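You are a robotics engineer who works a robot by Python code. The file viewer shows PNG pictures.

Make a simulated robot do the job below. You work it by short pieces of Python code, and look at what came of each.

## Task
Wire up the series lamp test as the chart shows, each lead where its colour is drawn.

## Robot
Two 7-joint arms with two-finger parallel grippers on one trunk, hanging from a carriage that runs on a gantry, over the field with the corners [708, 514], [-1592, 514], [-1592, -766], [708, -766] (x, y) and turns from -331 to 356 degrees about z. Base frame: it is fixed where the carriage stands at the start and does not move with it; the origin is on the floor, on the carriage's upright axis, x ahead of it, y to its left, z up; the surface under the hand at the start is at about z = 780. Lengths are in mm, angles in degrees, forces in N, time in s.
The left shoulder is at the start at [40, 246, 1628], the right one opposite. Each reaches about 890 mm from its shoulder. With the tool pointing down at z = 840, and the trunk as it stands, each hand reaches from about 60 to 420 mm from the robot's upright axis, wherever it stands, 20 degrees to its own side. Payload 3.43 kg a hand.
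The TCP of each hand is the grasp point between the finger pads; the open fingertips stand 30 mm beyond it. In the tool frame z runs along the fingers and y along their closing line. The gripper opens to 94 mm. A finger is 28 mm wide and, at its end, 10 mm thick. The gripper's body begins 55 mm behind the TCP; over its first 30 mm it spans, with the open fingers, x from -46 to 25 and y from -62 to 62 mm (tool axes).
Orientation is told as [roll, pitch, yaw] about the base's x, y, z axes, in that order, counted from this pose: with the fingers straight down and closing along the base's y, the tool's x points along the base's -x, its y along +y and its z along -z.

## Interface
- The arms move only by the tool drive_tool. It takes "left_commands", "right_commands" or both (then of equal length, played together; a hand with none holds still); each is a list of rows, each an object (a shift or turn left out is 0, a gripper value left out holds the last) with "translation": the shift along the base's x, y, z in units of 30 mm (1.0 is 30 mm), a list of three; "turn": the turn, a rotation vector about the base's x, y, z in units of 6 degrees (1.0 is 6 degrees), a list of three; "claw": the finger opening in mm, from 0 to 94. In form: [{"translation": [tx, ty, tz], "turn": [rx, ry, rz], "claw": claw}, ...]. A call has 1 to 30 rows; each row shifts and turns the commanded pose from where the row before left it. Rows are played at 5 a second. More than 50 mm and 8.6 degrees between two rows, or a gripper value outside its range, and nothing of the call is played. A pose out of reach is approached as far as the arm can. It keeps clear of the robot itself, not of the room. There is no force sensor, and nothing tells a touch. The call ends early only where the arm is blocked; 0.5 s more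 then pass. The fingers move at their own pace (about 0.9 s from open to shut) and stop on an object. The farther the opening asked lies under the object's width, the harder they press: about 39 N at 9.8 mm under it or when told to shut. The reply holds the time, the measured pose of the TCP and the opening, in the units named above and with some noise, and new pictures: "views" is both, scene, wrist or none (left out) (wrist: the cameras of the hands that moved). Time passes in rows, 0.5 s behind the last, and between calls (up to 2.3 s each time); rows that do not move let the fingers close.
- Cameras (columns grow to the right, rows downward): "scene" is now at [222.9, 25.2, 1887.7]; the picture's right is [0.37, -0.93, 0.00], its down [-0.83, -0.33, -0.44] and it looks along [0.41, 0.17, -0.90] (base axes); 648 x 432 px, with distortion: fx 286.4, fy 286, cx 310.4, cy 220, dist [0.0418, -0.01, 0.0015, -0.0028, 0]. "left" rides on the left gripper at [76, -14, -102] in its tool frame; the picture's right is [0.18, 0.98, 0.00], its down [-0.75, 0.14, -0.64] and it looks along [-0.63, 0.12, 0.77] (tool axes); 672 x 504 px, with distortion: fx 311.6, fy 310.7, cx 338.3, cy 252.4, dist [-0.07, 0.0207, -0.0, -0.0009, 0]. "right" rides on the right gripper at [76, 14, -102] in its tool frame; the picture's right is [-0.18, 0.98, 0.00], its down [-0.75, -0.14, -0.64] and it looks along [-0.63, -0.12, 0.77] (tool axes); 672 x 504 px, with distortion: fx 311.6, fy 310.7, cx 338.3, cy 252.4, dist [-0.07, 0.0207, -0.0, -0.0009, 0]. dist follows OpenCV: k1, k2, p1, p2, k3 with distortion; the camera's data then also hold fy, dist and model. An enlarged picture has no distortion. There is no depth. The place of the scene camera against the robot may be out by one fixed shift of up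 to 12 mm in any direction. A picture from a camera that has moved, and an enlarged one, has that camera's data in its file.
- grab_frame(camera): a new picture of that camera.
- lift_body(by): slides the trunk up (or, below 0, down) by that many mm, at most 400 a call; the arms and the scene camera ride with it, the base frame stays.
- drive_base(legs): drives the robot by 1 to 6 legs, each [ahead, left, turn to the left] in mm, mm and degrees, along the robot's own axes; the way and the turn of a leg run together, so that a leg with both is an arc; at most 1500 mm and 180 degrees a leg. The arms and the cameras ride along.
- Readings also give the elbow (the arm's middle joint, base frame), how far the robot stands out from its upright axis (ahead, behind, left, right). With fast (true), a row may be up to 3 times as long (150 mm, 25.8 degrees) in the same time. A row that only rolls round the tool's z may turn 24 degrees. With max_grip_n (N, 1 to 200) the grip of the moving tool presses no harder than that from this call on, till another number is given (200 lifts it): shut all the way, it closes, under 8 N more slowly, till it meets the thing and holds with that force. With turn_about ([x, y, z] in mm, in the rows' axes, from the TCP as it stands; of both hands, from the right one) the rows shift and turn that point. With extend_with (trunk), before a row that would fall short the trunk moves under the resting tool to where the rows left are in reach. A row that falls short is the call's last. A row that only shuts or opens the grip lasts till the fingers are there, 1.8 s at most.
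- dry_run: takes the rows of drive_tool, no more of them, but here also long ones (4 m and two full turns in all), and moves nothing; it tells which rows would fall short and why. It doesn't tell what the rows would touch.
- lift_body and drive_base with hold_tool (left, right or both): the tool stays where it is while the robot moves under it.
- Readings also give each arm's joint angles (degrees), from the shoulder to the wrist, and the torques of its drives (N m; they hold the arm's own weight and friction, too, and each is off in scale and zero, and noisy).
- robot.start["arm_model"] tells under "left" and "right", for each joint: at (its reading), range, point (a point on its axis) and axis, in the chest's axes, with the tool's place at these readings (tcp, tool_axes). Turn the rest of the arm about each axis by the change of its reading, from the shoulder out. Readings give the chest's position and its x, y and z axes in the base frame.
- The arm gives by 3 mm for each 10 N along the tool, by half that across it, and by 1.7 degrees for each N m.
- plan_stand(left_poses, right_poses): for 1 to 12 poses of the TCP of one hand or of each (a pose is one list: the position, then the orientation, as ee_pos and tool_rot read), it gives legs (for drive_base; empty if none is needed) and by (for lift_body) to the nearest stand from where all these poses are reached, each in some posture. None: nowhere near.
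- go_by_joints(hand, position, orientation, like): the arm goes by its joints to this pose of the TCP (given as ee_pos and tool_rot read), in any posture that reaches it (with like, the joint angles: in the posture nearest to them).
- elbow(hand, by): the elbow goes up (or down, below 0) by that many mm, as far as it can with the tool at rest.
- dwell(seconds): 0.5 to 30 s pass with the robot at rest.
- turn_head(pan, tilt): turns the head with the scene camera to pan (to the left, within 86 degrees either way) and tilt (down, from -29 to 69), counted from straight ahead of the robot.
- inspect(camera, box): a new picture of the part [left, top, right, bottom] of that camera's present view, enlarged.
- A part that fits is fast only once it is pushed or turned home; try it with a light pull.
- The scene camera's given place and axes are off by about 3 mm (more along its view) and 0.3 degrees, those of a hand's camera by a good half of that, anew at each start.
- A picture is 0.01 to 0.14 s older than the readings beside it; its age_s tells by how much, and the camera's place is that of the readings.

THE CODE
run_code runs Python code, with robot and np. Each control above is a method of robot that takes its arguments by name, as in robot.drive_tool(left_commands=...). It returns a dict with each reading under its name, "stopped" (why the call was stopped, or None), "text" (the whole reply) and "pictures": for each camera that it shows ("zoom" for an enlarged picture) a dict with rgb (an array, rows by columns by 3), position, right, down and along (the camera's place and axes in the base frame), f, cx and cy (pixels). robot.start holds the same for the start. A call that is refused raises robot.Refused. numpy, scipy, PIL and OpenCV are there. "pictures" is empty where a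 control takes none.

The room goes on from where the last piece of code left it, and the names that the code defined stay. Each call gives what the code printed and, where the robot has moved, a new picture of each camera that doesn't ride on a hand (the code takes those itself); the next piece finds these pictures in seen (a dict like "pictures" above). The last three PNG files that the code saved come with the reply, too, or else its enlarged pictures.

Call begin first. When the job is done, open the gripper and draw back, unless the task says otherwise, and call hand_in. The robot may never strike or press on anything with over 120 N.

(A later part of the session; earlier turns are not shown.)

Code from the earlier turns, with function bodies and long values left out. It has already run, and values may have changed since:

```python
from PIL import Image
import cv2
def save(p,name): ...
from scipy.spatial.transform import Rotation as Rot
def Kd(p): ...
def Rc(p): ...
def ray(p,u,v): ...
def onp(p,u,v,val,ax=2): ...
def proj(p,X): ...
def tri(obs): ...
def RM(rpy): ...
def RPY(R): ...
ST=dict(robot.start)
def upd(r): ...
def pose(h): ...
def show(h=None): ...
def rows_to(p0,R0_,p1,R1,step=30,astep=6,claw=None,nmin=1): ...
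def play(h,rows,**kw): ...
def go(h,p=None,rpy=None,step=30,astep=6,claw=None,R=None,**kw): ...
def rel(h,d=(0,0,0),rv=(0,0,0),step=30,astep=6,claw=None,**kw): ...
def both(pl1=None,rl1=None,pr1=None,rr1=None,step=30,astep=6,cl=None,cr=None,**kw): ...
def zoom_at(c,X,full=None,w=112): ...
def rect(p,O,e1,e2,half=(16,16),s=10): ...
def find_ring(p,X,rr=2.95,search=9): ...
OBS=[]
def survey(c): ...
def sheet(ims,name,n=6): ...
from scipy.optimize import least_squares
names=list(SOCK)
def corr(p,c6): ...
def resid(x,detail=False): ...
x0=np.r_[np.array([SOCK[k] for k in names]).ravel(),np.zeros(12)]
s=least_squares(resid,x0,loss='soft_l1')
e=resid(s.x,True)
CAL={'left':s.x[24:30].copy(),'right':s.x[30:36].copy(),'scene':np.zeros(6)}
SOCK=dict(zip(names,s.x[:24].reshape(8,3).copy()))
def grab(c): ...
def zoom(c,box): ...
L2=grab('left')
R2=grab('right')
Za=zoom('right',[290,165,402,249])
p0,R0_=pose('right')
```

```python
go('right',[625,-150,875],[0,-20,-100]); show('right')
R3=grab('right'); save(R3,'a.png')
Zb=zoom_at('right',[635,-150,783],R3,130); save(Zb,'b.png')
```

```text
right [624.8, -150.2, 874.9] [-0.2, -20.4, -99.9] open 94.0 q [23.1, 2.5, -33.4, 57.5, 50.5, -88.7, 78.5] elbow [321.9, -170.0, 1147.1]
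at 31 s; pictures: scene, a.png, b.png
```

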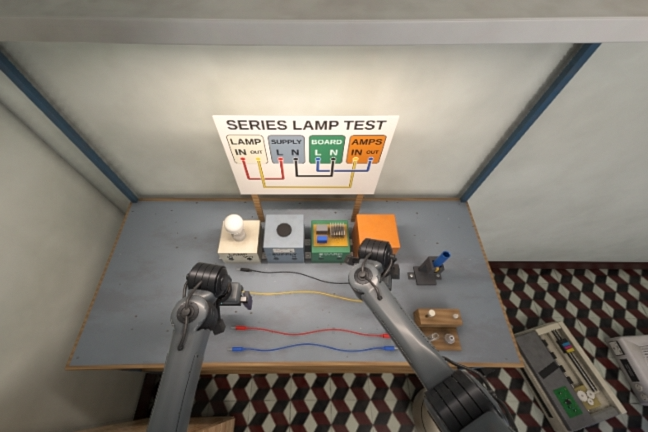

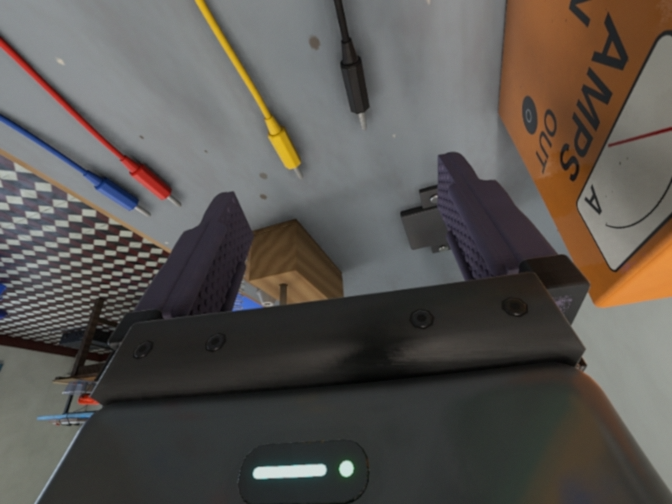

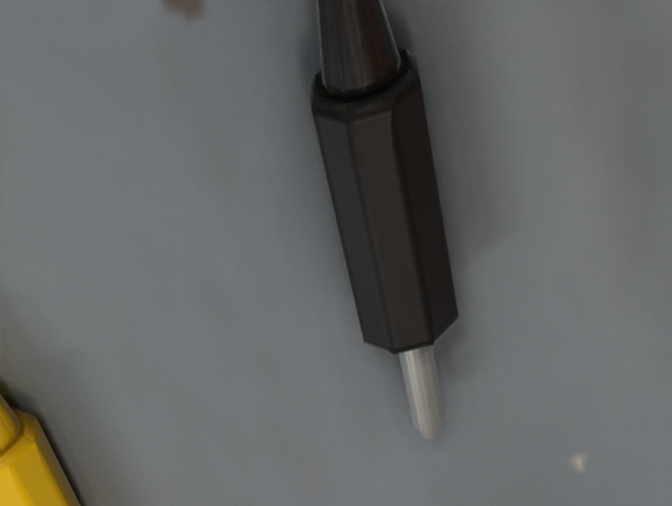

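```python
print('white spot',tri([(Za,76,492),(Zb,578,463)]))
print('brown spot',tri([(Za,521,277),(R3,314,42.5)]))
print('spot',tri([(R2,238,134),(R3,263,196.5)]),tri([(R2,269.5,144.5),(R3,263,176)]))
print('tip',tri([(Za,152,413),(Zb,430,437)]))
print('top front corners',tri([(Za,262,381),(Zb,395,353)]),tri([(Za,263,415),(Zb,434,344)]))
print('top rear corners',tri([(Za,445,371),(Zb,349,124)]),tri([(Za,446,405),(Zb,391,113)]))
def topview(p,c,z,half=(40,40),s=8,grid=True):
    im=rect(p,[c[0],c[1],z],[0,-1,0],[-1,0,0],half,s).copy()
    return im
Image.fromarray(np.hstack([topview(Za,[641,-150],784),topview(Zb,[641,-150],784)])).save('a.png')
```

```text
white spot (array([ 654.38, -192.94,  778.32]), array([0.79, 0.79]))
brown spot (array([ 629.79, -120.59,  777.51]), array([0.77, 0.77]))
spot (array([ 544.59, -210.42,  777.73]), array([0.98, 0.98])) (array([ 556.91, -190.78,  777.51]), array([0.9, 0.9]))
tip (array([ 638.14, -176.4 ,  784.  ]), array([0.64, 0.64]))
top front corners (array([ 636.92, -160.95,  784.56]), array([1.3, 1.3])) (array([ 641.79, -161.49,  785.5 ]), array([0.78, 0.78]))
top rear corners (array([ 640.55, -134.76,  783.9 ]), array([1.06, 1.06])) (array([ 645.19, -135.06,  785.28]), array([0.6, 0.6]))
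at 31 s; pictures: a.png
```

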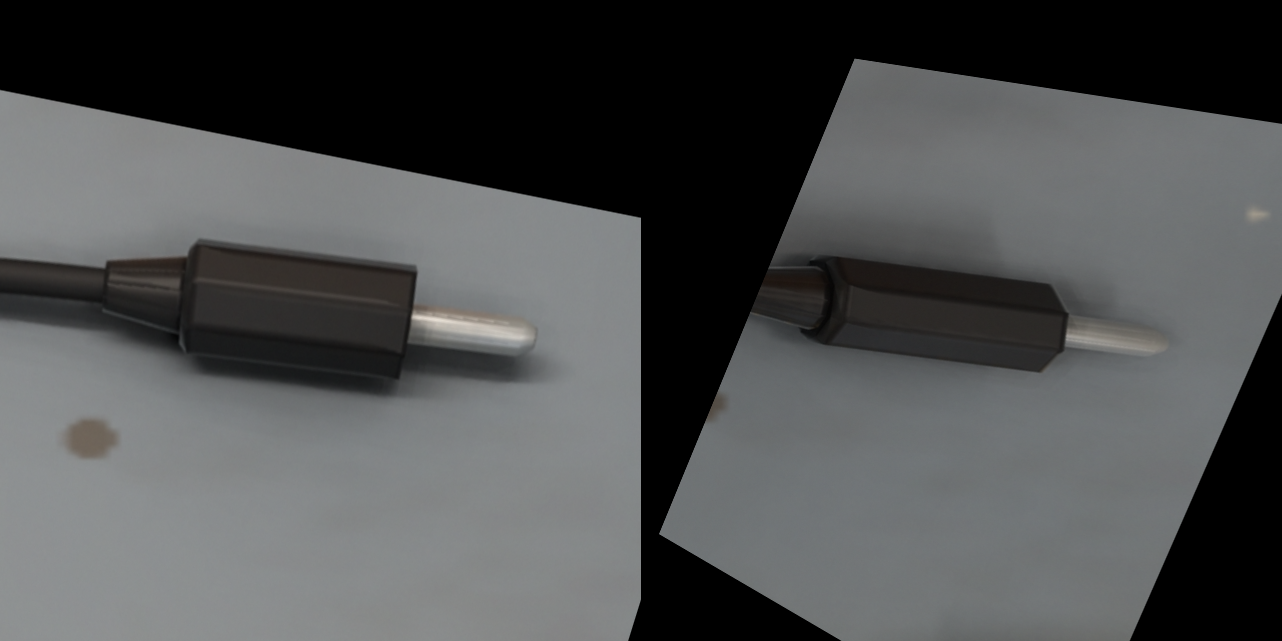

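```python
pl,Rl=pose('left');pr,Rr=pose('right')
print(robot.dry_run(left_commands=rows_to(pl,Rl,[560,120,950],RM([0,-65,-80]),step=100,astep=10))['text'])
go('right',[600,-100,880],[0,0,0],claw=12)
r=go('left',[560,120,950],[0,-65,-80]); show()
L4=grab('left'); save(L4,'a.png')
```

```text
every row is in reach
left [558.9, 119.6, 950.1] [-1.1, -64.9, -79.0] open 93.8 q [8.0, 11.0, -7.9, 74.7, -73.0, -11.1, -4.7] elbow [239.4, 377.6, 1120.6]
right [601.0, -99.2, 879.9] [-0.1, 0.1, -0.2] open 12.1 q [8.7, -1.3, -9.4, 78.6, -2.3, -87.4, 11.9] elbow [250.4, -161.9, 1117.4]
at 40 s; pictures: scene, a.png
```

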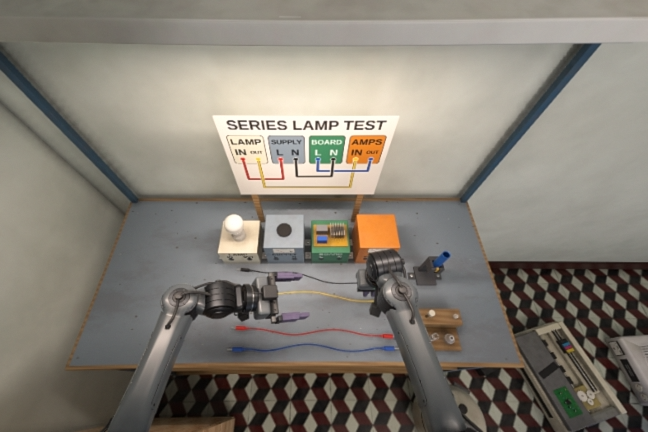

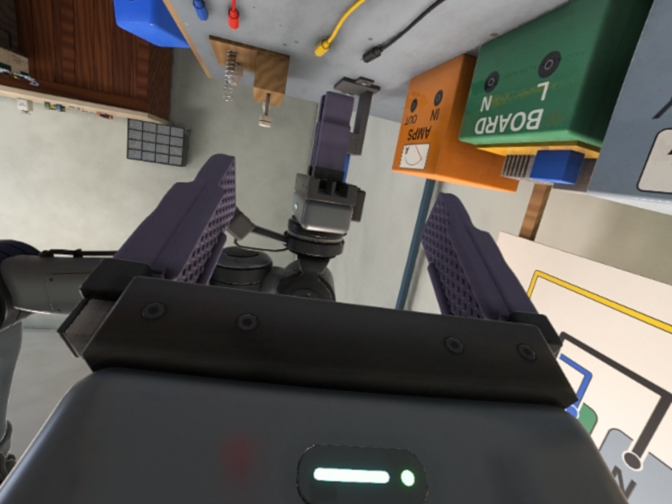

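```python
def gridim(im,half,s,st=10,org=(0,0),sg=(1,1)):
    im=np.ascontiguousarray(im).copy(); ov=im.copy()
    for a in range(-int(half[0]//st)*st,int(half[0])+1,st):
        x=int(round((a+half[0])*s)); cv2.line(ov,(x,0),(x,im.shape[0]),(0,255,255) if a==0 else (255,255,255),1); cv2.putText(im,'%g'%(org[0]+sg[0]*a),(x+2,12),0,0.4,(255,255,0),1);cv2.putText(ov,'%g'%(org[0]+sg[0]*a),(x+2,12),0,0.4,(255,255,0),1)
    for b in range(-int(half[1]//st)*st,int(half[1])+1,st):
        y=int(round((b+half[1])*s)); cv2.line(ov,(0,y),(im.shape[1],y),(0,255,255) if b==0 else (255,255,255),1); cv2.putText(im,'%g'%(org[1]+sg[1]*b),(2,y-2),0,0.4,(255,255,0),1);cv2.putText(ov,'%g'%(org[1]+sg[1]*b),(2,y-2),0,0.4,(255,255,0),1)
    return cv2.addWeighted(im,0.7,ov,0.3,0)
pr,Rr=pose('right')
Z=zoom('left',[200,75,460,270])
im=rect(Z,pr+Rr@np.array([10,0,-50]),-Rr[:,0],Rr[:,2],(100,100),4)
Image.fromarray(gridim(im,(100,100),4,10,(10,-50),(-1,1))).save('a.png')
Z=zoom_at('left',pr+Rr@np.array([0,0,10]),L4,112)
im=rect(Z,pr+Rr@np.array([0,10,10]),-Rr[:,0],Rr[:,2],(40,40),10)
im=(255*(im/255.)**0.6).astype(np.uint8)
Image.fromarray(gridim(im,(40,40),10,5,(0,10),(-1,1))).save('b.png')
Z=zoom('left',[380,50,540,190]); save(Z,'c.png')
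print(onp(L4,393,169,719,0),onp(L4,459,141,720,0))
```

```text
[ 719.   -192.79  906.84] [720.   -50.04 872.65]
at 40 s; pictures: a.png, b.png, c.png
```

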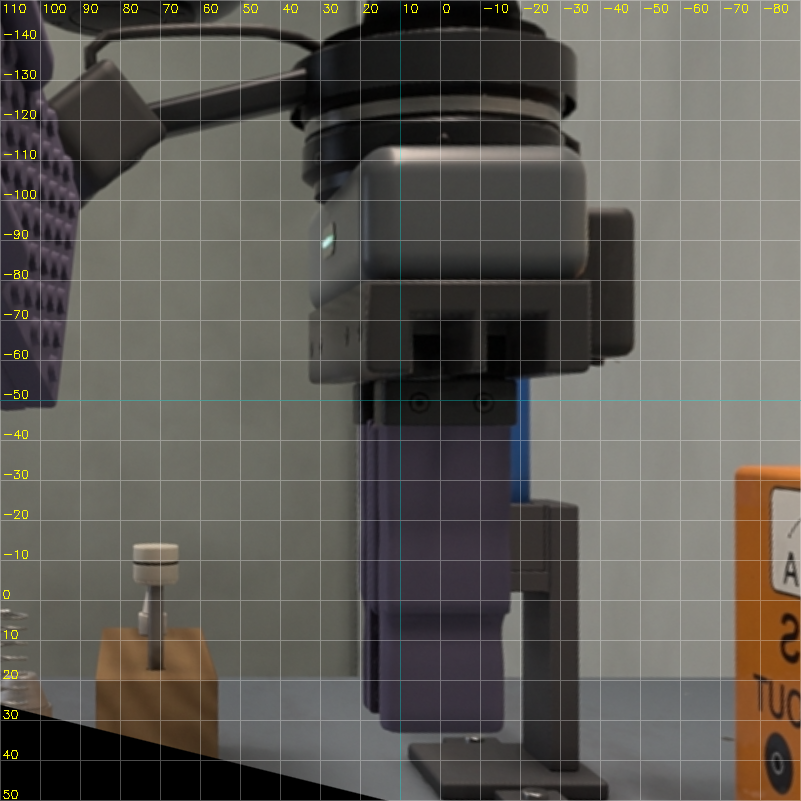

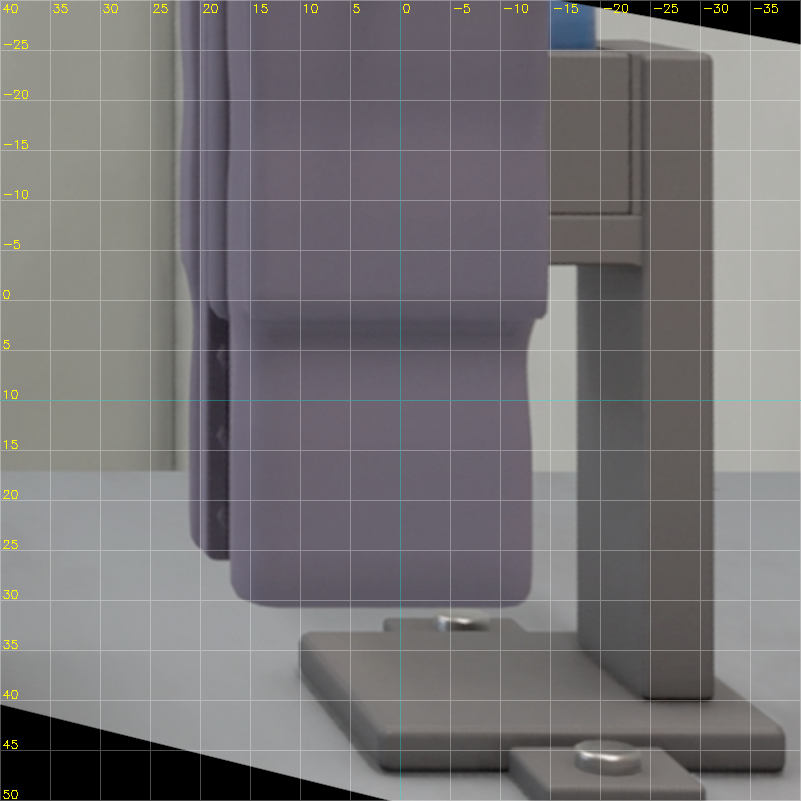

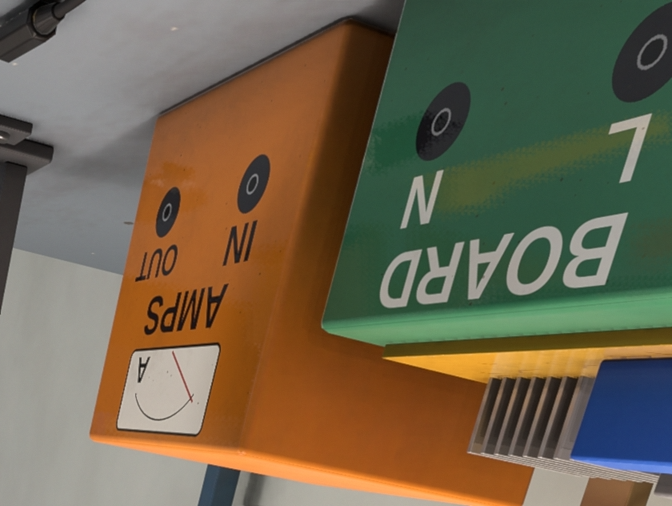

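```python
TZ=777.7; AX=TZ+5.5; TILT=15
F=onp(Zb,414.5,348.5,TZ+11); B=onp(Zb,370,118.5,TZ+11); print(F,B,np.degrees(np.arctan2(*(F-B)[[1,0]])))
def plug_wire(F,d,up=(0,0,1)):
    F=np.array(F,float); d=np.array(d,float)/np.linalg.norm(d); l=np.cross(up,d); l/=np.linalg.norm(l); u=np.cross(d,l); segs=[]
    def ringp(s,r,n=8): return [F+s*d+r*(np.cos(a)*l+np.sin(a)*u) for a in (np.arange(n)+.5)*2*np.pi/n]
    a=ringp(0,5.95);b=ringp(-27,5.95)
    for i in range(8): segs+=[(a[i],a[(i+1)%8]),(b[i],b[(i+1)%8])]
    segs+=[(F-40*d,F+16*d)]
    c=ringp(14,2,12)
    for i in range(12): segs.append((c[i],c[(i+1)%12]))
    return segs
def draw(p,segs,col=(0,255,0),im=None,g=0.7):
    im=(255*(p['rgb']/255.)**g).astype(np.uint8) if im is None else im
    for a,b in segs:
        u=np.round(proj(p,[a,b])*16).astype(int); cv2.line(im,tuple(map(int,u[0])),tuple(map(int,u[1])),col,1,cv2.LINE_AA,4)
    return im
def dirv(yaw): return np.array([np.cos(np.radians(yaw)),np.sin(np.radians(yaw)),0])
def grasp_pose(F,yaw,dz=0,back=25):
    p=np.array([F[0],F[1],TZ+32.7+dz])-back*dirv(yaw); return p,[0,-TILT,yaw]
def settle(h,p,rpy=None,R=None,tol=0.3,n=3):
    for i in range(n):
        p0,R0_=pose(h); R1=R if R is not None else RM(rpy)
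        if np.linalg.norm(p0-p)<tol and Rot.from_matrix(R1@R0_.T).magnitude()<np.radians(0.25): break
        go(h,p,R=R1)
go('left',[560,300,930],[0,-20,0])
yaw=np.degrees(np.arctan2(*(F-B)[[1,0]]))
p,rpy=grasp_pose(F,yaw,60); go('right',p,rpy,claw=28)
p,rpy=grasp_pose(F,yaw,18); go('right',p,rpy,step=15); show('right'); print(p,rpy)
R5=grab('right'); save(R5,'a.png')
Z=zoom_at('right',[F[0],F[1]+12,AX],R5,150)
Image.fromarray(draw(Z,plug_wire([F[0],F[1],AX],dirv(yaw)))).save('b.png')
```

```text
[ 640.26 -159.66  788.7 ] [ 643.66 -133.45  788.7 ] -97.38267556155952
right [644.1, -134.8, 827.5] [0.1, -15.1, -97.4] open 28.1 q [25.1, -5.4, -18.2, 44.6, 39.1, -72.9, 78.7] elbow [336.9, -131.6, 1153.7]
[ 643.48 -134.86  828.4 ] [0, -15, np.float64(-97.38267556155952)]
at 48 s; pictures: scene, a.png, b.png
```

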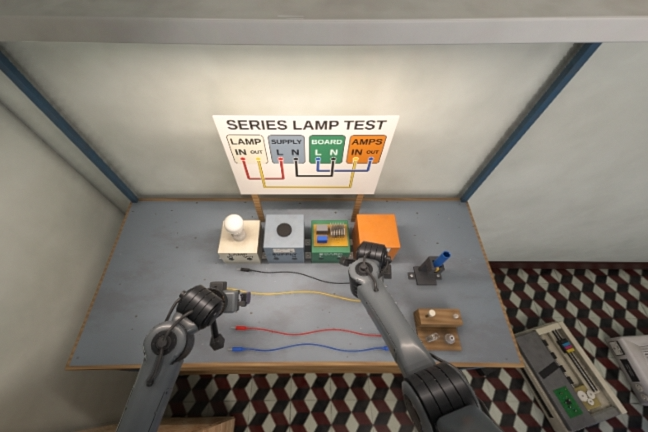

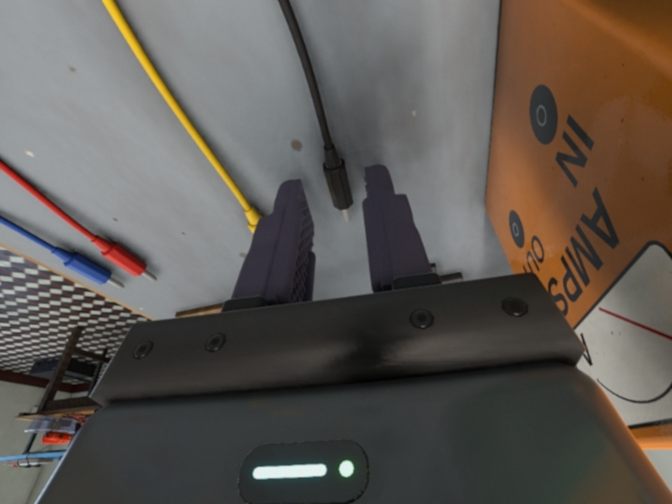

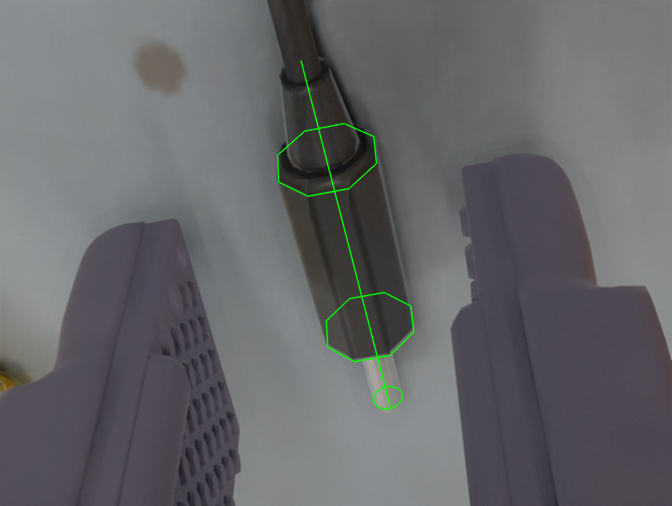

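```python
p,rpy=grasp_pose(F,yaw,4); go('right',p,rpy,step=8); show('right')
p,rpy=grasp_pose(F,yaw,0); settle('right',p,rpy,n=2); show('right'); print(p, ST['right_joint torques'])
def grip(h,w):
    return play(h,[{'claw':float(w)},{'claw':float(w)}])
grip('right',0); show('right'); print(ST['right_joint torques'])
Za=zoom('right',[270,120,420,232])
GP=pose('right')
rel('right',[0,0,40],step=10); show('right')
Zb=zoom('right',[270,120,420,232])
Image.fromarray(draw(Za,plug_wire([F[0],F[1],AX],dirv(yaw)))).save('a.png')
Image.fromarray(draw(Zb,[])).save('b.png')
```

```text
right [642.2, -135.1, 814.7] [-0.1, -15.1, -97.3] open 28.1 q [26.5, -6.3, -16.4, 40.0, 36.6, -70.0, 80.4] elbow [343.0, -128.2, 1161.5]
right [643.6, -134.4, 812.4] [-0.1, -15.0, -97.4] open 28.6 q [27.1, -6.5, -15.8, 38.6, 35.8, -69.0, 81.1] elbow [346.1, -125.5, 1162.9]
[ 643.48 -134.86  810.4 ] [14.98, -3.2, -0.59, 8.6, -0.24, 1.26, 0.21]
right [645.8, -134.1, 812.4] [-0.1, -15.0, -97.4] open 9.9 q [27.4, -6.6, -15.7, 38.2, 35.6, -68.8, 81.2] elbow [346.2, -128.7, 1162.5]
[13.42, -2.98, -0.75, 7.74, -0.09, 0.71, 0.2]
right [645.3, -134.1, 850.1] [0.0, -15.0, -97.4] open 9.9 q [24.4, -4.1, -20.8, 49.7, 43.2, -77.8, 75.6] elbow [330.1, -137.5, 1152.6]
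at 53 s; pictures: scene, a.png, b.png
```

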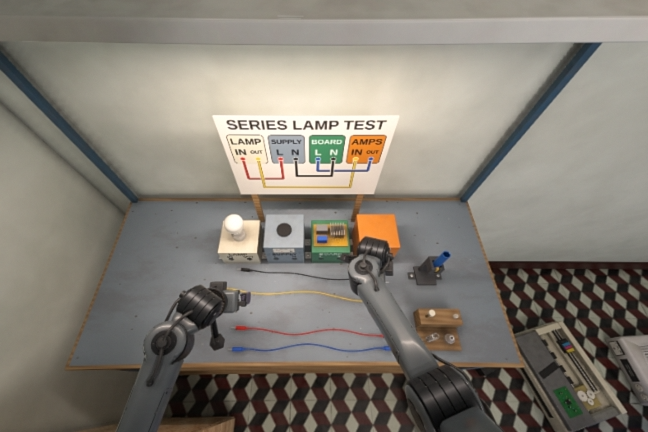

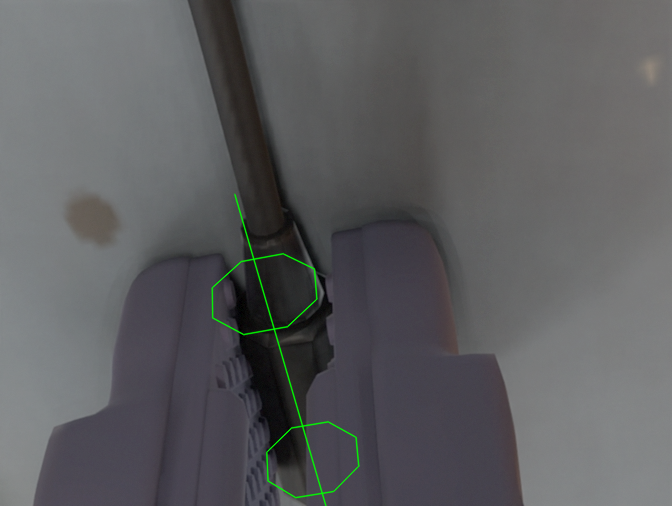

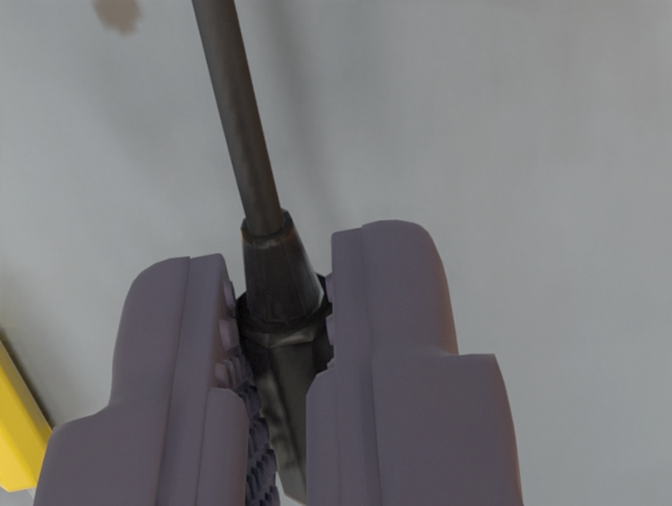

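```python
go('left',[600,300,950],[0,-10,0])
go('right',[610,-125,900],[0,-15,-105],step=20)
pr,Rr=pose('right')
print(robot.dry_run(right_commands=rows_to(pr,Rr,[420,-30,920],RM([0,-15,-130]),step=100,astep=10))['text'])
go('right',[450,-40,920],[0,-15,-128],step=20); show()
L5=grab('left'); save(L5,'a.png')
save(zoom('scene',[200,220,420,366]),'b.png')
```

```text
every row is in reach
left [599.8, 302.3, 949.6] [0.0, -10.0, -0.2] open 93.8 q [3.3, -0.1, 3.6, 96.0, -31.9, -89.3, 28.0] elbow [213.1, 319.7, 1110.6]
right [451.0, -40.8, 920.8] [0.3, -15.5, -127.9] open 9.8 q [12.9, 16.2, -60.6, 95.0, 57.5, -114.3, 127.4] elbow [254.6, -242.0, 1125.6]
at 58 s; pictures: scene, a.png, b.png
```

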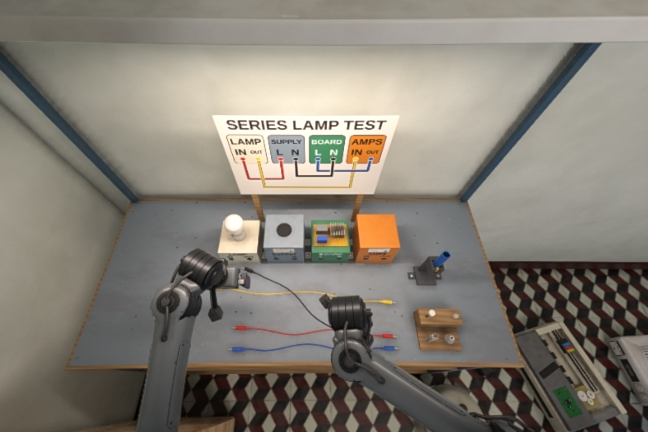

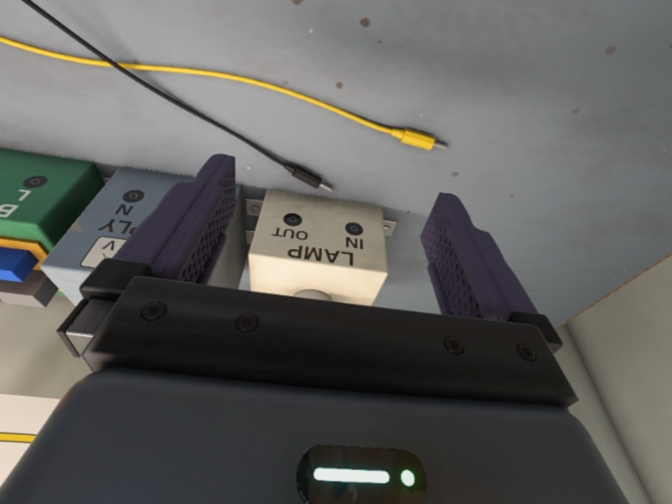

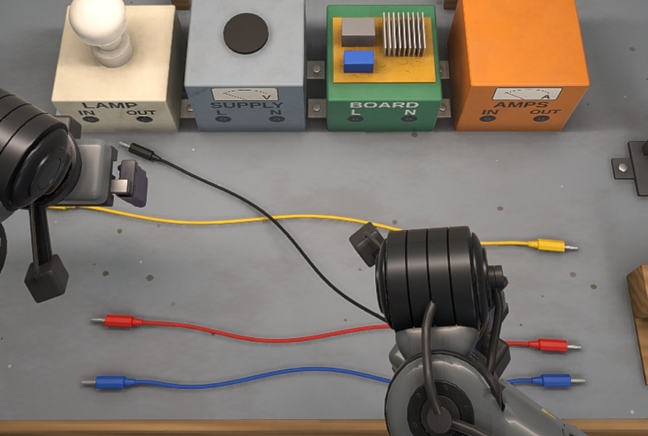

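```python
pr,Rr=pose('right')
print(robot.dry_run(right_commands=rows_to(pr,Rr,[385,-50,900],RM([0,5,-135]),step=100,astep=10))['text'])
go('right',[385,-50,900],[0,5,-135],step=12,astep=4); show('right')
L5=grab('left'); save(L5,'a.png')
save(zoom('scene',[200,220,420,366]),'b.png')
```

```text
every row is in reach
right [385.0, -48.3, 897.4] [-0.2, 5.3, -135.1] open 9.8 q [-20.7, 2.7, -33.0, 110.5, 64.9, -81.7, 101.7] elbow [69.9, -174.2, 1120.4]
at 60 s; pictures: scene, a.png, b.png
```

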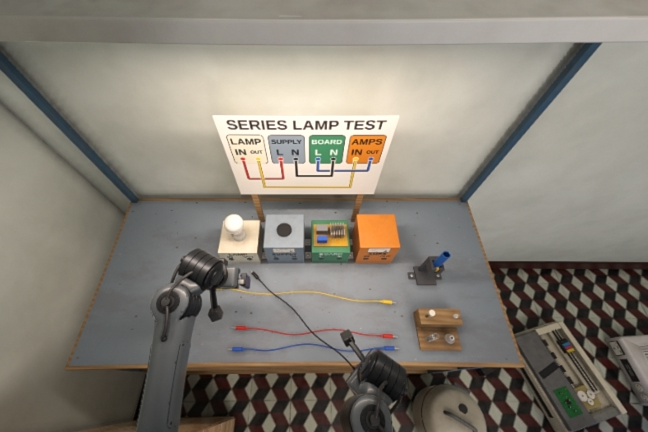

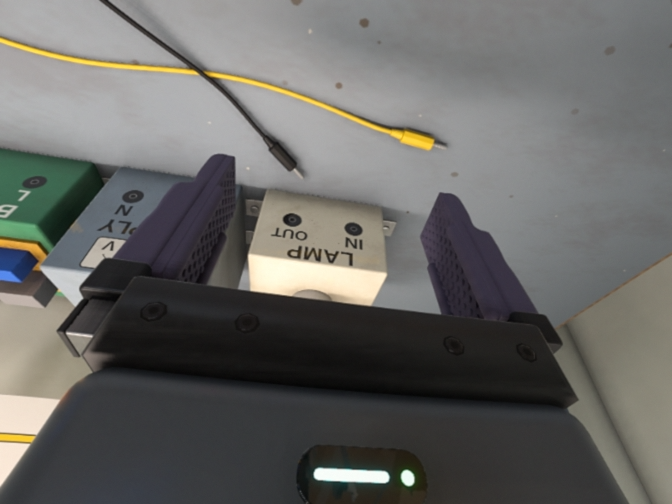

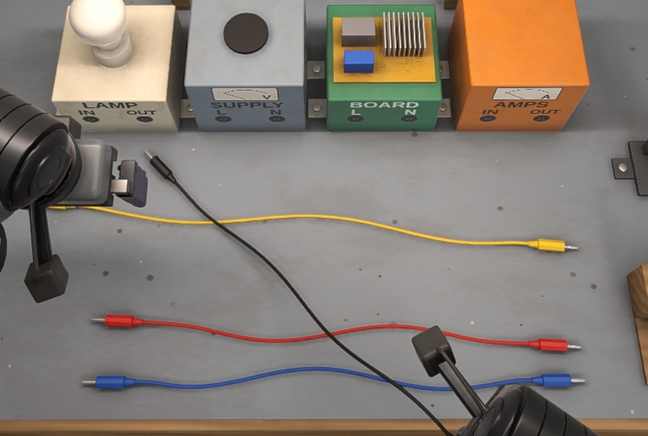

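```python
print(onp(L5,303,178,AX+1),onp(L5,274,147,AX+1),onp(L5,203,73,AX-2))
rel('right',[-28,-22,0],step=10); show('right')
L5=grab('left'); save(L5,'a.png')
im=rect(L5,[640,250,AX+1],[0,-1,0],[-1,0,0],(120,90),4)
Image.fromarray(gridim(im,(120,90),4,20,(250,640),(-1,-1))).save('b.png')
```

```text
[696.68 278.71 784.2 ] [667.5 249.2 784.2] [614.01 191.38 781.2 ]
right [355.4, -71.1, 898.1] [-0.2, 5.3, -135.1] open 9.8 q [-28.6, 0.5, -27.0, 115.4, 60.9, -78.5, 98.1] elbow [25.8, -161.0, 1136.0]
at 61 s; pictures: scene, a.png, b.png
```

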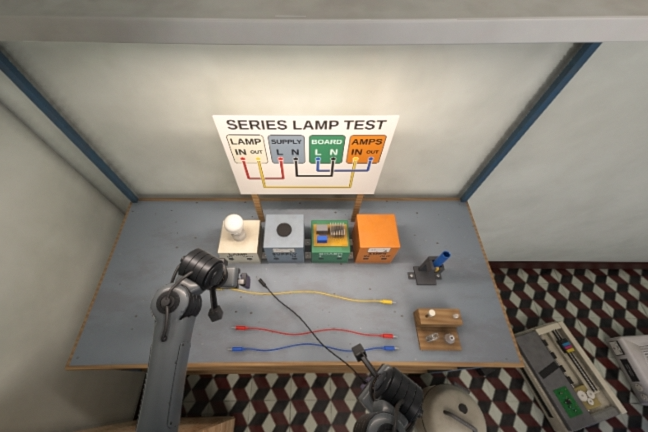

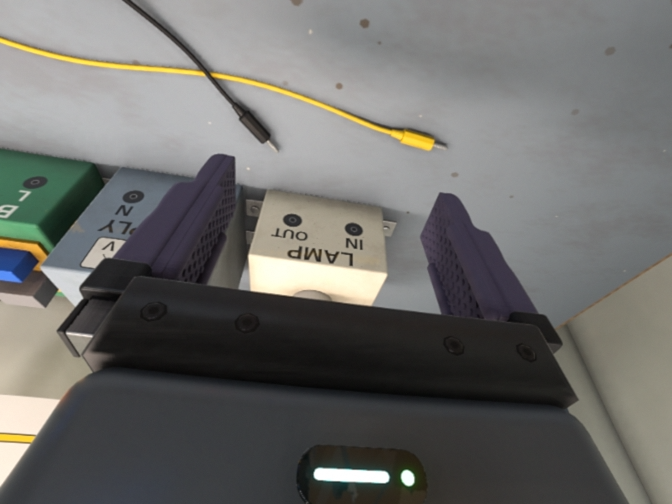

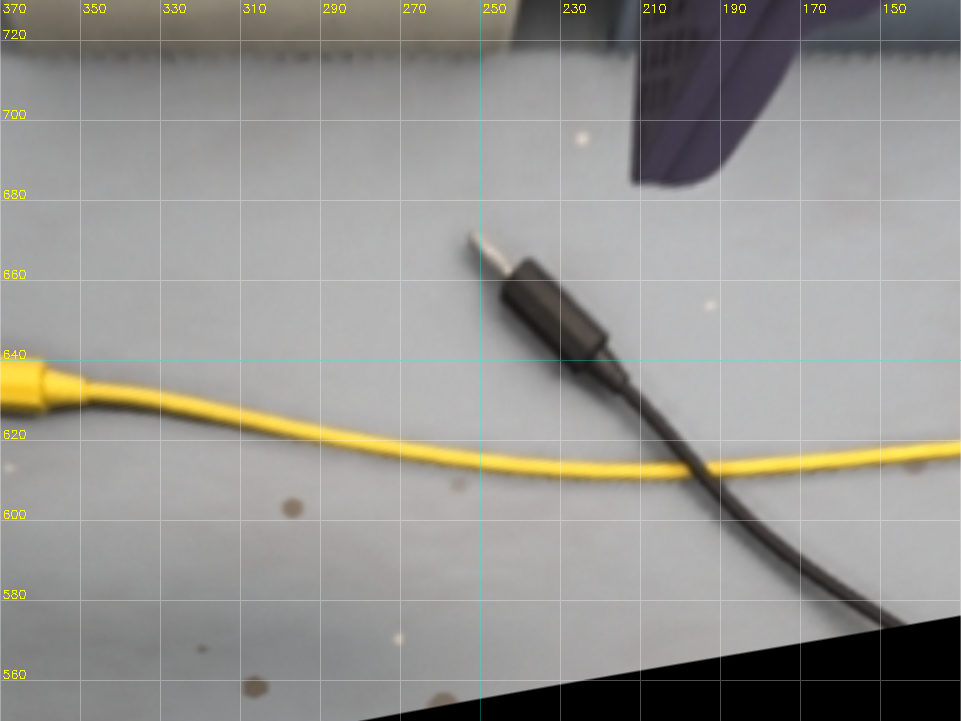

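```python
go('right',[450,-90,940],[0,0,-80],step=20)
go('right',[560,-60,920],[0,-15,-20],step=20)
go('right',[645,-22,860],[0,-15,0],step=15)
pl,Rl=pose('left')
print(robot.dry_run(left_commands=rows_to(pl,Rl,[620,150,880],RM([0,-45,-70]),step=100,astep=10))['text'])
show()
save(zoom('scene',[200,220,420,366]),'b.png'); save(grab('right'),'a.png')
```

```text
every row is in reach
left [599.4, 302.4, 949.3] [0.0, -10.0, -0.2] open 93.8 q [3.2, -0.1, 3.6, 96.0, -31.9, -89.3, 28.1] elbow [213.1, 319.7, 1110.6]
right [644.5, -21.1, 860.4] [-0.1, -15.1, -0.1] open 9.9 q [13.7, 0.6, -26.2, 70.0, 0.6, -68.5, 25.7] elbow [272.3, -162.8, 1125.8]
at 69 s; pictures: scene, b.png, a.png
```

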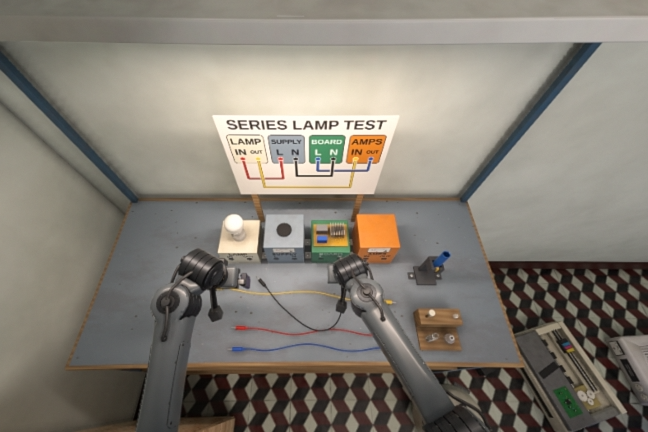

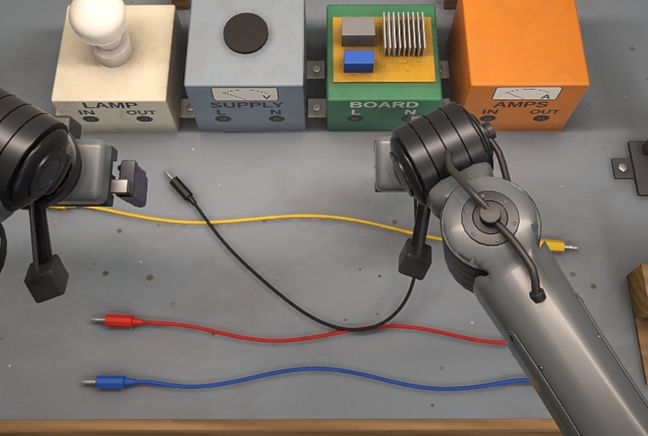

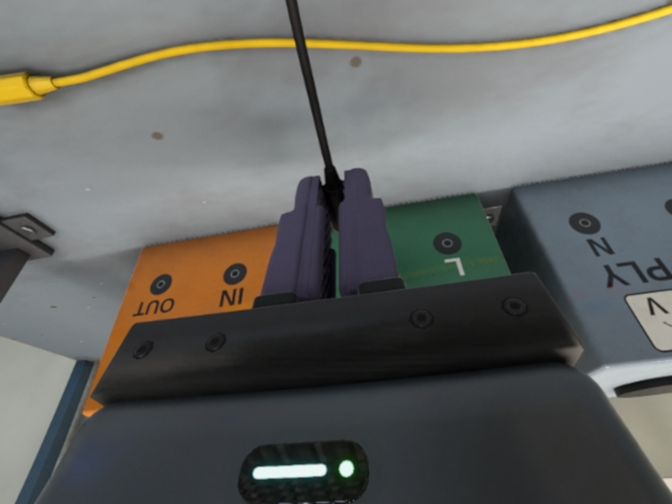

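```python
go('left',[630,200,920],[0,-35,-40])
go('left',[630,115,865],[0,-45,-65],step=20)
go('right',[660,-21.9,848.5],[0,-15,0],step=10); show()
L6=grab('left'); save(L6,'a.png')
Z=zoom_at('left',SOCK['brdN']-[25,0,0],L6,112); 
uv,sc,Y,im=find_ring(Z,SOCK['brdN']); print(sc,Y,SOCK['brdN'])
pr,Rr=pose('right')
Fh=pr+np.array([25,0,-27.3])
Image.fromarray(draw(Z,plug_wire(Fh,[1,0,0]))).save('b.png')
Image.fromarray(draw(Z,[])).save('c.png')
```

```text
left [629.3, 115.2, 865.5] [0.7, -45.1, -65.7] open 93.8 q [13.3, 5.0, -12.8, 62.7, -48.9, -29.3, -9.7] elbow [271.1, 341.2, 1126.5]
right [658.9, -23.0, 848.7] [0.3, -15.1, 0.3] open 9.8 q [16.2, -0.7, -24.7, 64.2, -0.6, -65.4, 25.0] elbow [283.2, -157.2, 1130.6]
0.9100726246833801 [719.71 -24.52 820.87] [719.71 -21.92 820.97]
at 73 s; pictures: scene, a.png, b.png, c.png
```

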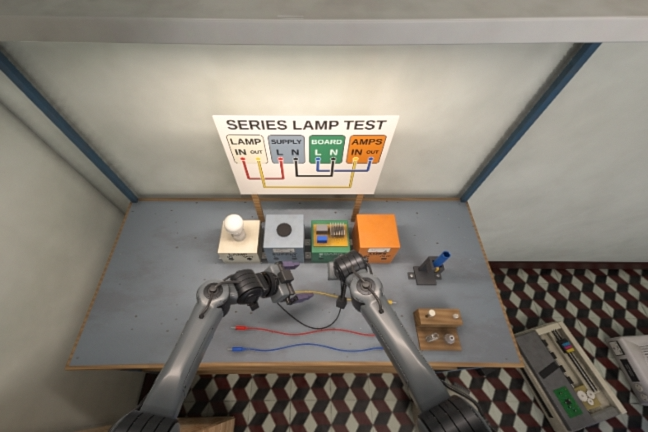

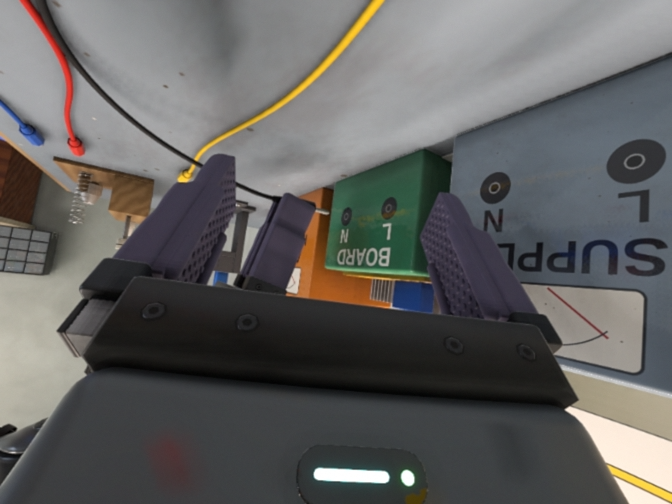

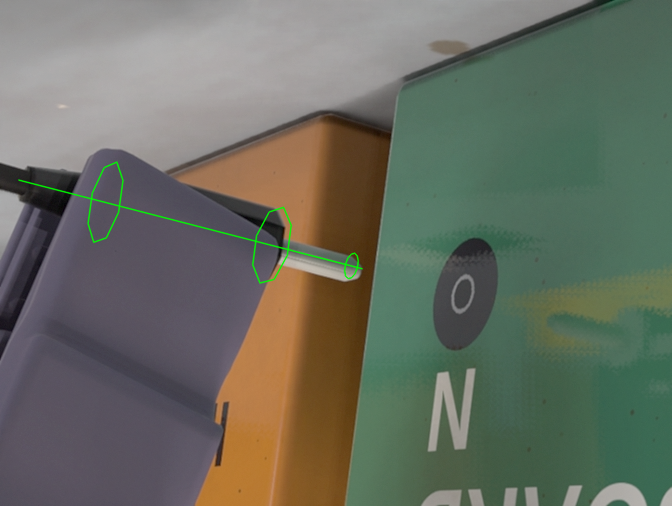

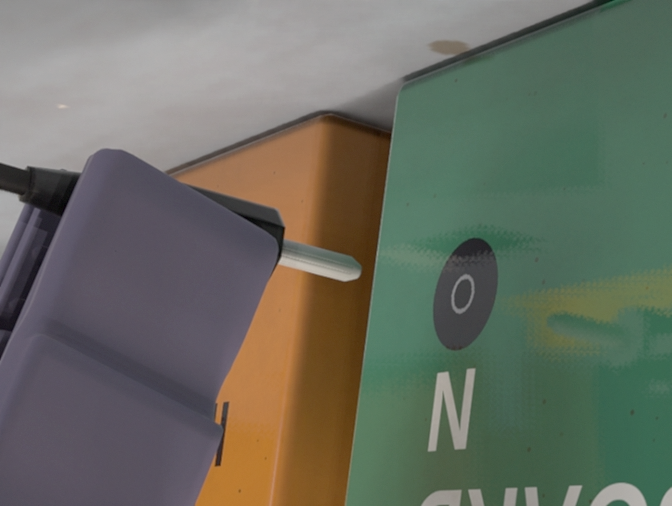

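```python
from scipy.ndimage import map_coordinates, gaussian_filter
from scipy.optimize import minimize
def anchor(p,S):
    uv,sc,Y,im=find_ring(p,S)
    # refine once
    uv,sc,Y,im=find_ring(p,Y,search=2)
    o,w=ray(p,*uv); q=dict(p); dd=S-o; q['position']=o+(dd-w*(dd@w))
    return q,sc,Y-S
def pinview(c,S,xt_guess,full=None,Z=None,rng=6):
    if Z is None: Z=zoom_at(c,S-[22,0,0],full,112)
    q,sc,dY=anchor(Z,S)
    w=S+[xt_guess-6,0,0]-q['position']; w/=np.linalg.norm(w)
    e2=np.cross([1,0,0],w); e2/=np.linalg.norm(e2)
    if e2[2]>0: e2=-e2          # picture down = downwards
    s=14; half=(40,16); O=S-[30,0,0]
    im=rect(q,O,[1,0,0],e2,half,s)
    f=np.sqrt(im.astype(np.float32)); 
    gx=np.stack([gaussian_filter(f[...,k],2,order=(0,1)) for k in range(3)],-1); gy=np.stack([gaussian_filter(f[...,k],2,order=(1,0)) for k in range(3)],-1)
    k_=1/np.sqrt(1-w[0]**2)
    def outline(xt,off,sl):
        t=np.linspace(-12,-2,21); a=np.radians(np.linspace(-70,70,11))
        P=np.r_[np.c_[t,2+0*t],np.c_[t,-2+0*t],np.c_[-2+2*k_*np.cos(a),2*np.sin(a)]]
        N=np.r_[np.c_[0*t,1+0*t],np.c_[0*t,1+0*t],np.c_[np.cos(a),np.sin(a)]]
        X=xt+P[:,0]; Y=off+P[:,1]+sl*P[:,0]
        return (X+30+half[0])*s,(Y+half[1])*s,N
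    def score(v):
        u,vv,N=outline(*v); g=np.zeros(len(u))
        for k in range(3):
            g+=(map_coordinates(gx[...,k],[vv,u],order=1)*N[:,0]+map_coordinates(gy[...,k],[vv,u],order=1)*N[:,1])**2
        return -np.mean(g**0.25)
    best=min(((score((a,b,0)),a,b) for a in np.arange(xt_guess-5,xt_guess+5,0.5) for b in np.arange(-rng,rng,0.3)))
    r=minimize(score,[best[1],best[2],0],method='Nelder-Mead',options=dict(initial_simplex=np.array([best[1],best[2],0])+np.r_[np.zeros((1,3)),np.diag([.4,.3,.05])],xatol=1e-3))
    xt,off,sl=r.x
    g=(255*(im/255.)**0.7).astype(np.uint8); g=gridim(g,half,s,5,(-30,0))
    u,vv,N=outline(*r.x)
    for a,b in zip(u,vv): cv2.circle(g,(int(round(a)),int(round(b))),1,(255,0,0),-1)
    print('view %s ring %.2f shift %s e2 %s: tip x %.1f off %.2f slope %.1f deg'%(c,sc,dY,e2,xt,off,np.degrees(np.arctan(sl))))
    tipc=S+[xt-2,0,0]+e2*(off-2*sl)
    return dict(q=q,e2=e2,w=w,xt=xt,off=off,sl=sl,im=g,tipc=tipc,Z=Z)
def solve2(A,B):
    X,res=tri([(v['q'],*proj(v['q'],v['tipc'])[0]) for v in (A,B)])
    M=np.array([A['e2'][1:],B['e2'][1:]])
    d=np.linalg.solve(M,[A['off'],B['off']]); sl=np.linalg.solve(M,[A['sl'],B['sl']])
    return d,np.degrees(sl),X,res
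S=SOCK['brdN']
VA=pinview('left',S,-20,Z=Z)
go('left',[635,150,990],[0,-15,-68]); upd(robot.dwell(seconds=0.5)); show()
L7=grab('left'); save(L7,'a.png')
VB=pinview('left',S,-20,L7)
Image.fromarray(np.vstack([VA['im'],VB['im']])).save('b.png')
print(solve2(VA,VB),S)
```

```text
view left ring 0.91 shift [ 0.  -2.6 -0.1] e2 [ 0.    0.25 -0.97]: tip x -19.2 off -0.66 slope -0.1 deg
left [635.5, 149.2, 989.4] [-0.2, -15.1, -67.9] open 93.8 q [56.0, 25.6, -73.4, 80.0, -69.1, -23.7, 63.6] elbow [435.2, 435.7, 1276.2]
right [659.0, -22.6, 848.4] [0.2, -15.1, 0.2] open 9.8 q [16.3, -0.7, -25.0, 64.0, -0.4, -65.3, 25.2] elbow [287.2, -157.0, 1133.3]
view left ring 0.91 shift [ 0.  -5.2 -3.2] e2 [ 0.    0.69 -0.72]: tip x -18.8 off -0.91 slope -0.3 deg
(array([-0.82,  0.47]), array([-0.4 ,  0.02]), array([698.93, -22.75, 821.44]), array([0.04, 0.04])) [719.71 -21.92 820.97]
at 77 s; pictures: scene, a.png, b.png
```

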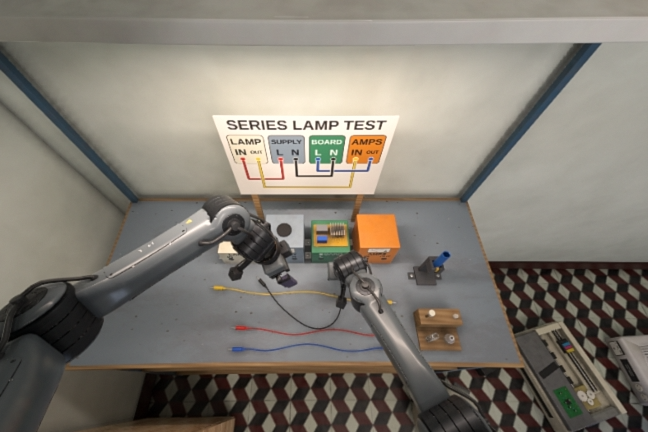

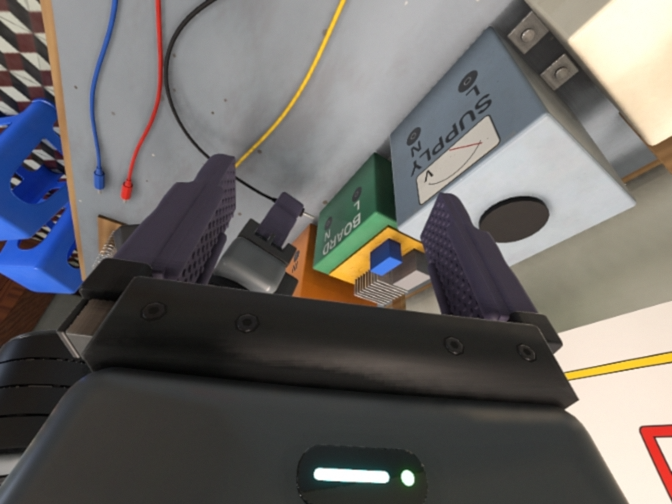

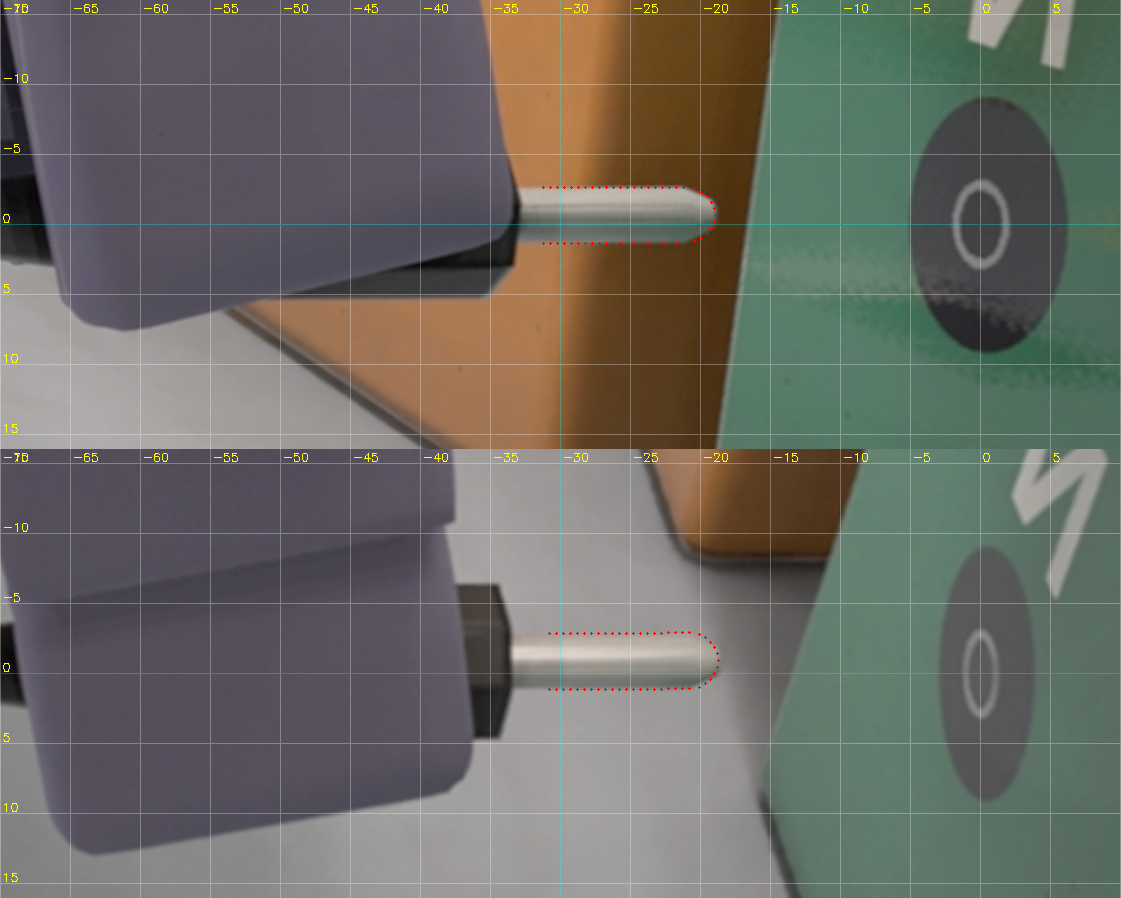

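```python
def fine(h,tp,rpy,tol=0.3,n=4,axes=(1,1,1),gain=0.8):
    for i in range(n):
        p0,R0_=pose(h); e=(np.array(tp)-p0)*axes; rv=Rot.from_matrix(RM(rpy)@R0_.T).as_rotvec(degrees=True)
        if np.abs(e[1:]).max()<=tol and abs(e[0])<0.8 and np.linalg.norm(rv)<0.5: break
        rel(h,e*(1 if np.linalg.norm(e)>3 else gain),rv*gain,step=5)
        print('  ',ST[h+'_ee_pos'],ST[h+'_tool_rot'])
fine('right',[674.5,-22.0,848.0],[0,-15,0.3])
VB=pinview('left',S,-3.5,rng=2.5)
Image.fromarray(VB['im']).save('b.png'); print(ST['right_joint torques'])
```

```text
[674.7, -20.8, 849.0] [0.2, -15.1, 0.2]
   [673.8, -21.4, 847.9] [-0.4, -15.2, 0.4]
   [676.7, -22.8, 846.9] [0.2, -14.6, 0.2]
   [672.3, -21.9, 848.4] [0.1, -15.1, 0.2]
view left ring 0.90 shift [ 0.  -5.  -3.1] e2 [ 0.    0.69 -0.72]: tip x -5.2 off -0.09 slope -0.1 deg
[15.17, -3.62, 0.44, 10.74, 0.2, 0.7, 0.16]
at 80 s; pictures: scene, b.png
```

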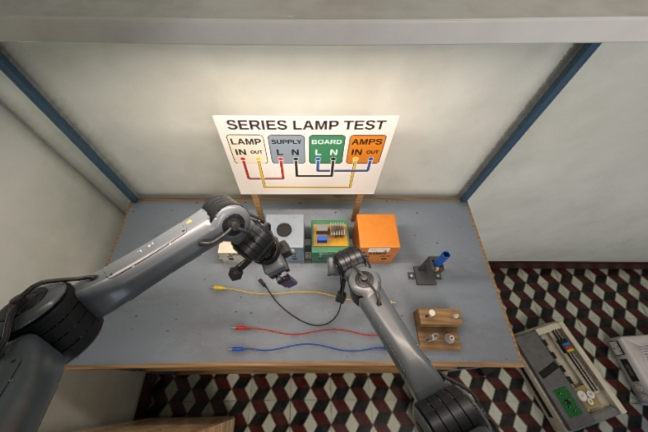

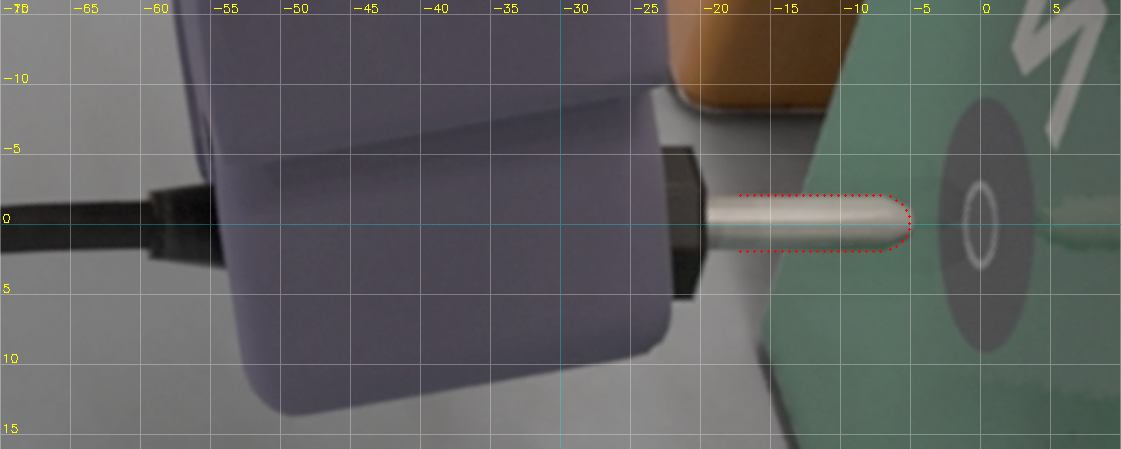

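```python
def side(c,S,Z=None,box=None):
    Z=zoom_at(c,S-[22,0,0],None,112)
    return Z
def sideim(V,c,S):
    Z=zoom_at(c,S-[22,0,0],None,112); q=dict(Z); q['position']=Z['position']+(V['q']['position']-V['Z']['position'])
    im=rect(q,S-[30,0,0],[1,0,0],V['e2'],(40,16),14)
    return gridim((255*(im/255.)**0.7).astype(np.uint8),(40,16),14,5,(-30,0))
ims=[]
for i in range(2):
    rel('right',[4,0,0],step=1); print(ST['right_ee_pos'],ST['right_tool_rot'],ST['right_joint torques']); ims.append(sideim(VB,'left',S))
Image.fromarray(np.vstack(ims)).save('b.png')
```

```text
[677.2, -22.4, 849.2] [0.1, -15.1, 0.2] [15.65, -4.25, 0.74, 10.45, 0.13, 0.61, 0.16]
[680.6, -21.4, 848.3] [0.3, -15.0, 0.4] [16.05, -2.61, 1.82, 10.12, 0.65, 0.78, 0.22]
at 82 s; pictures: scene, b.png
```

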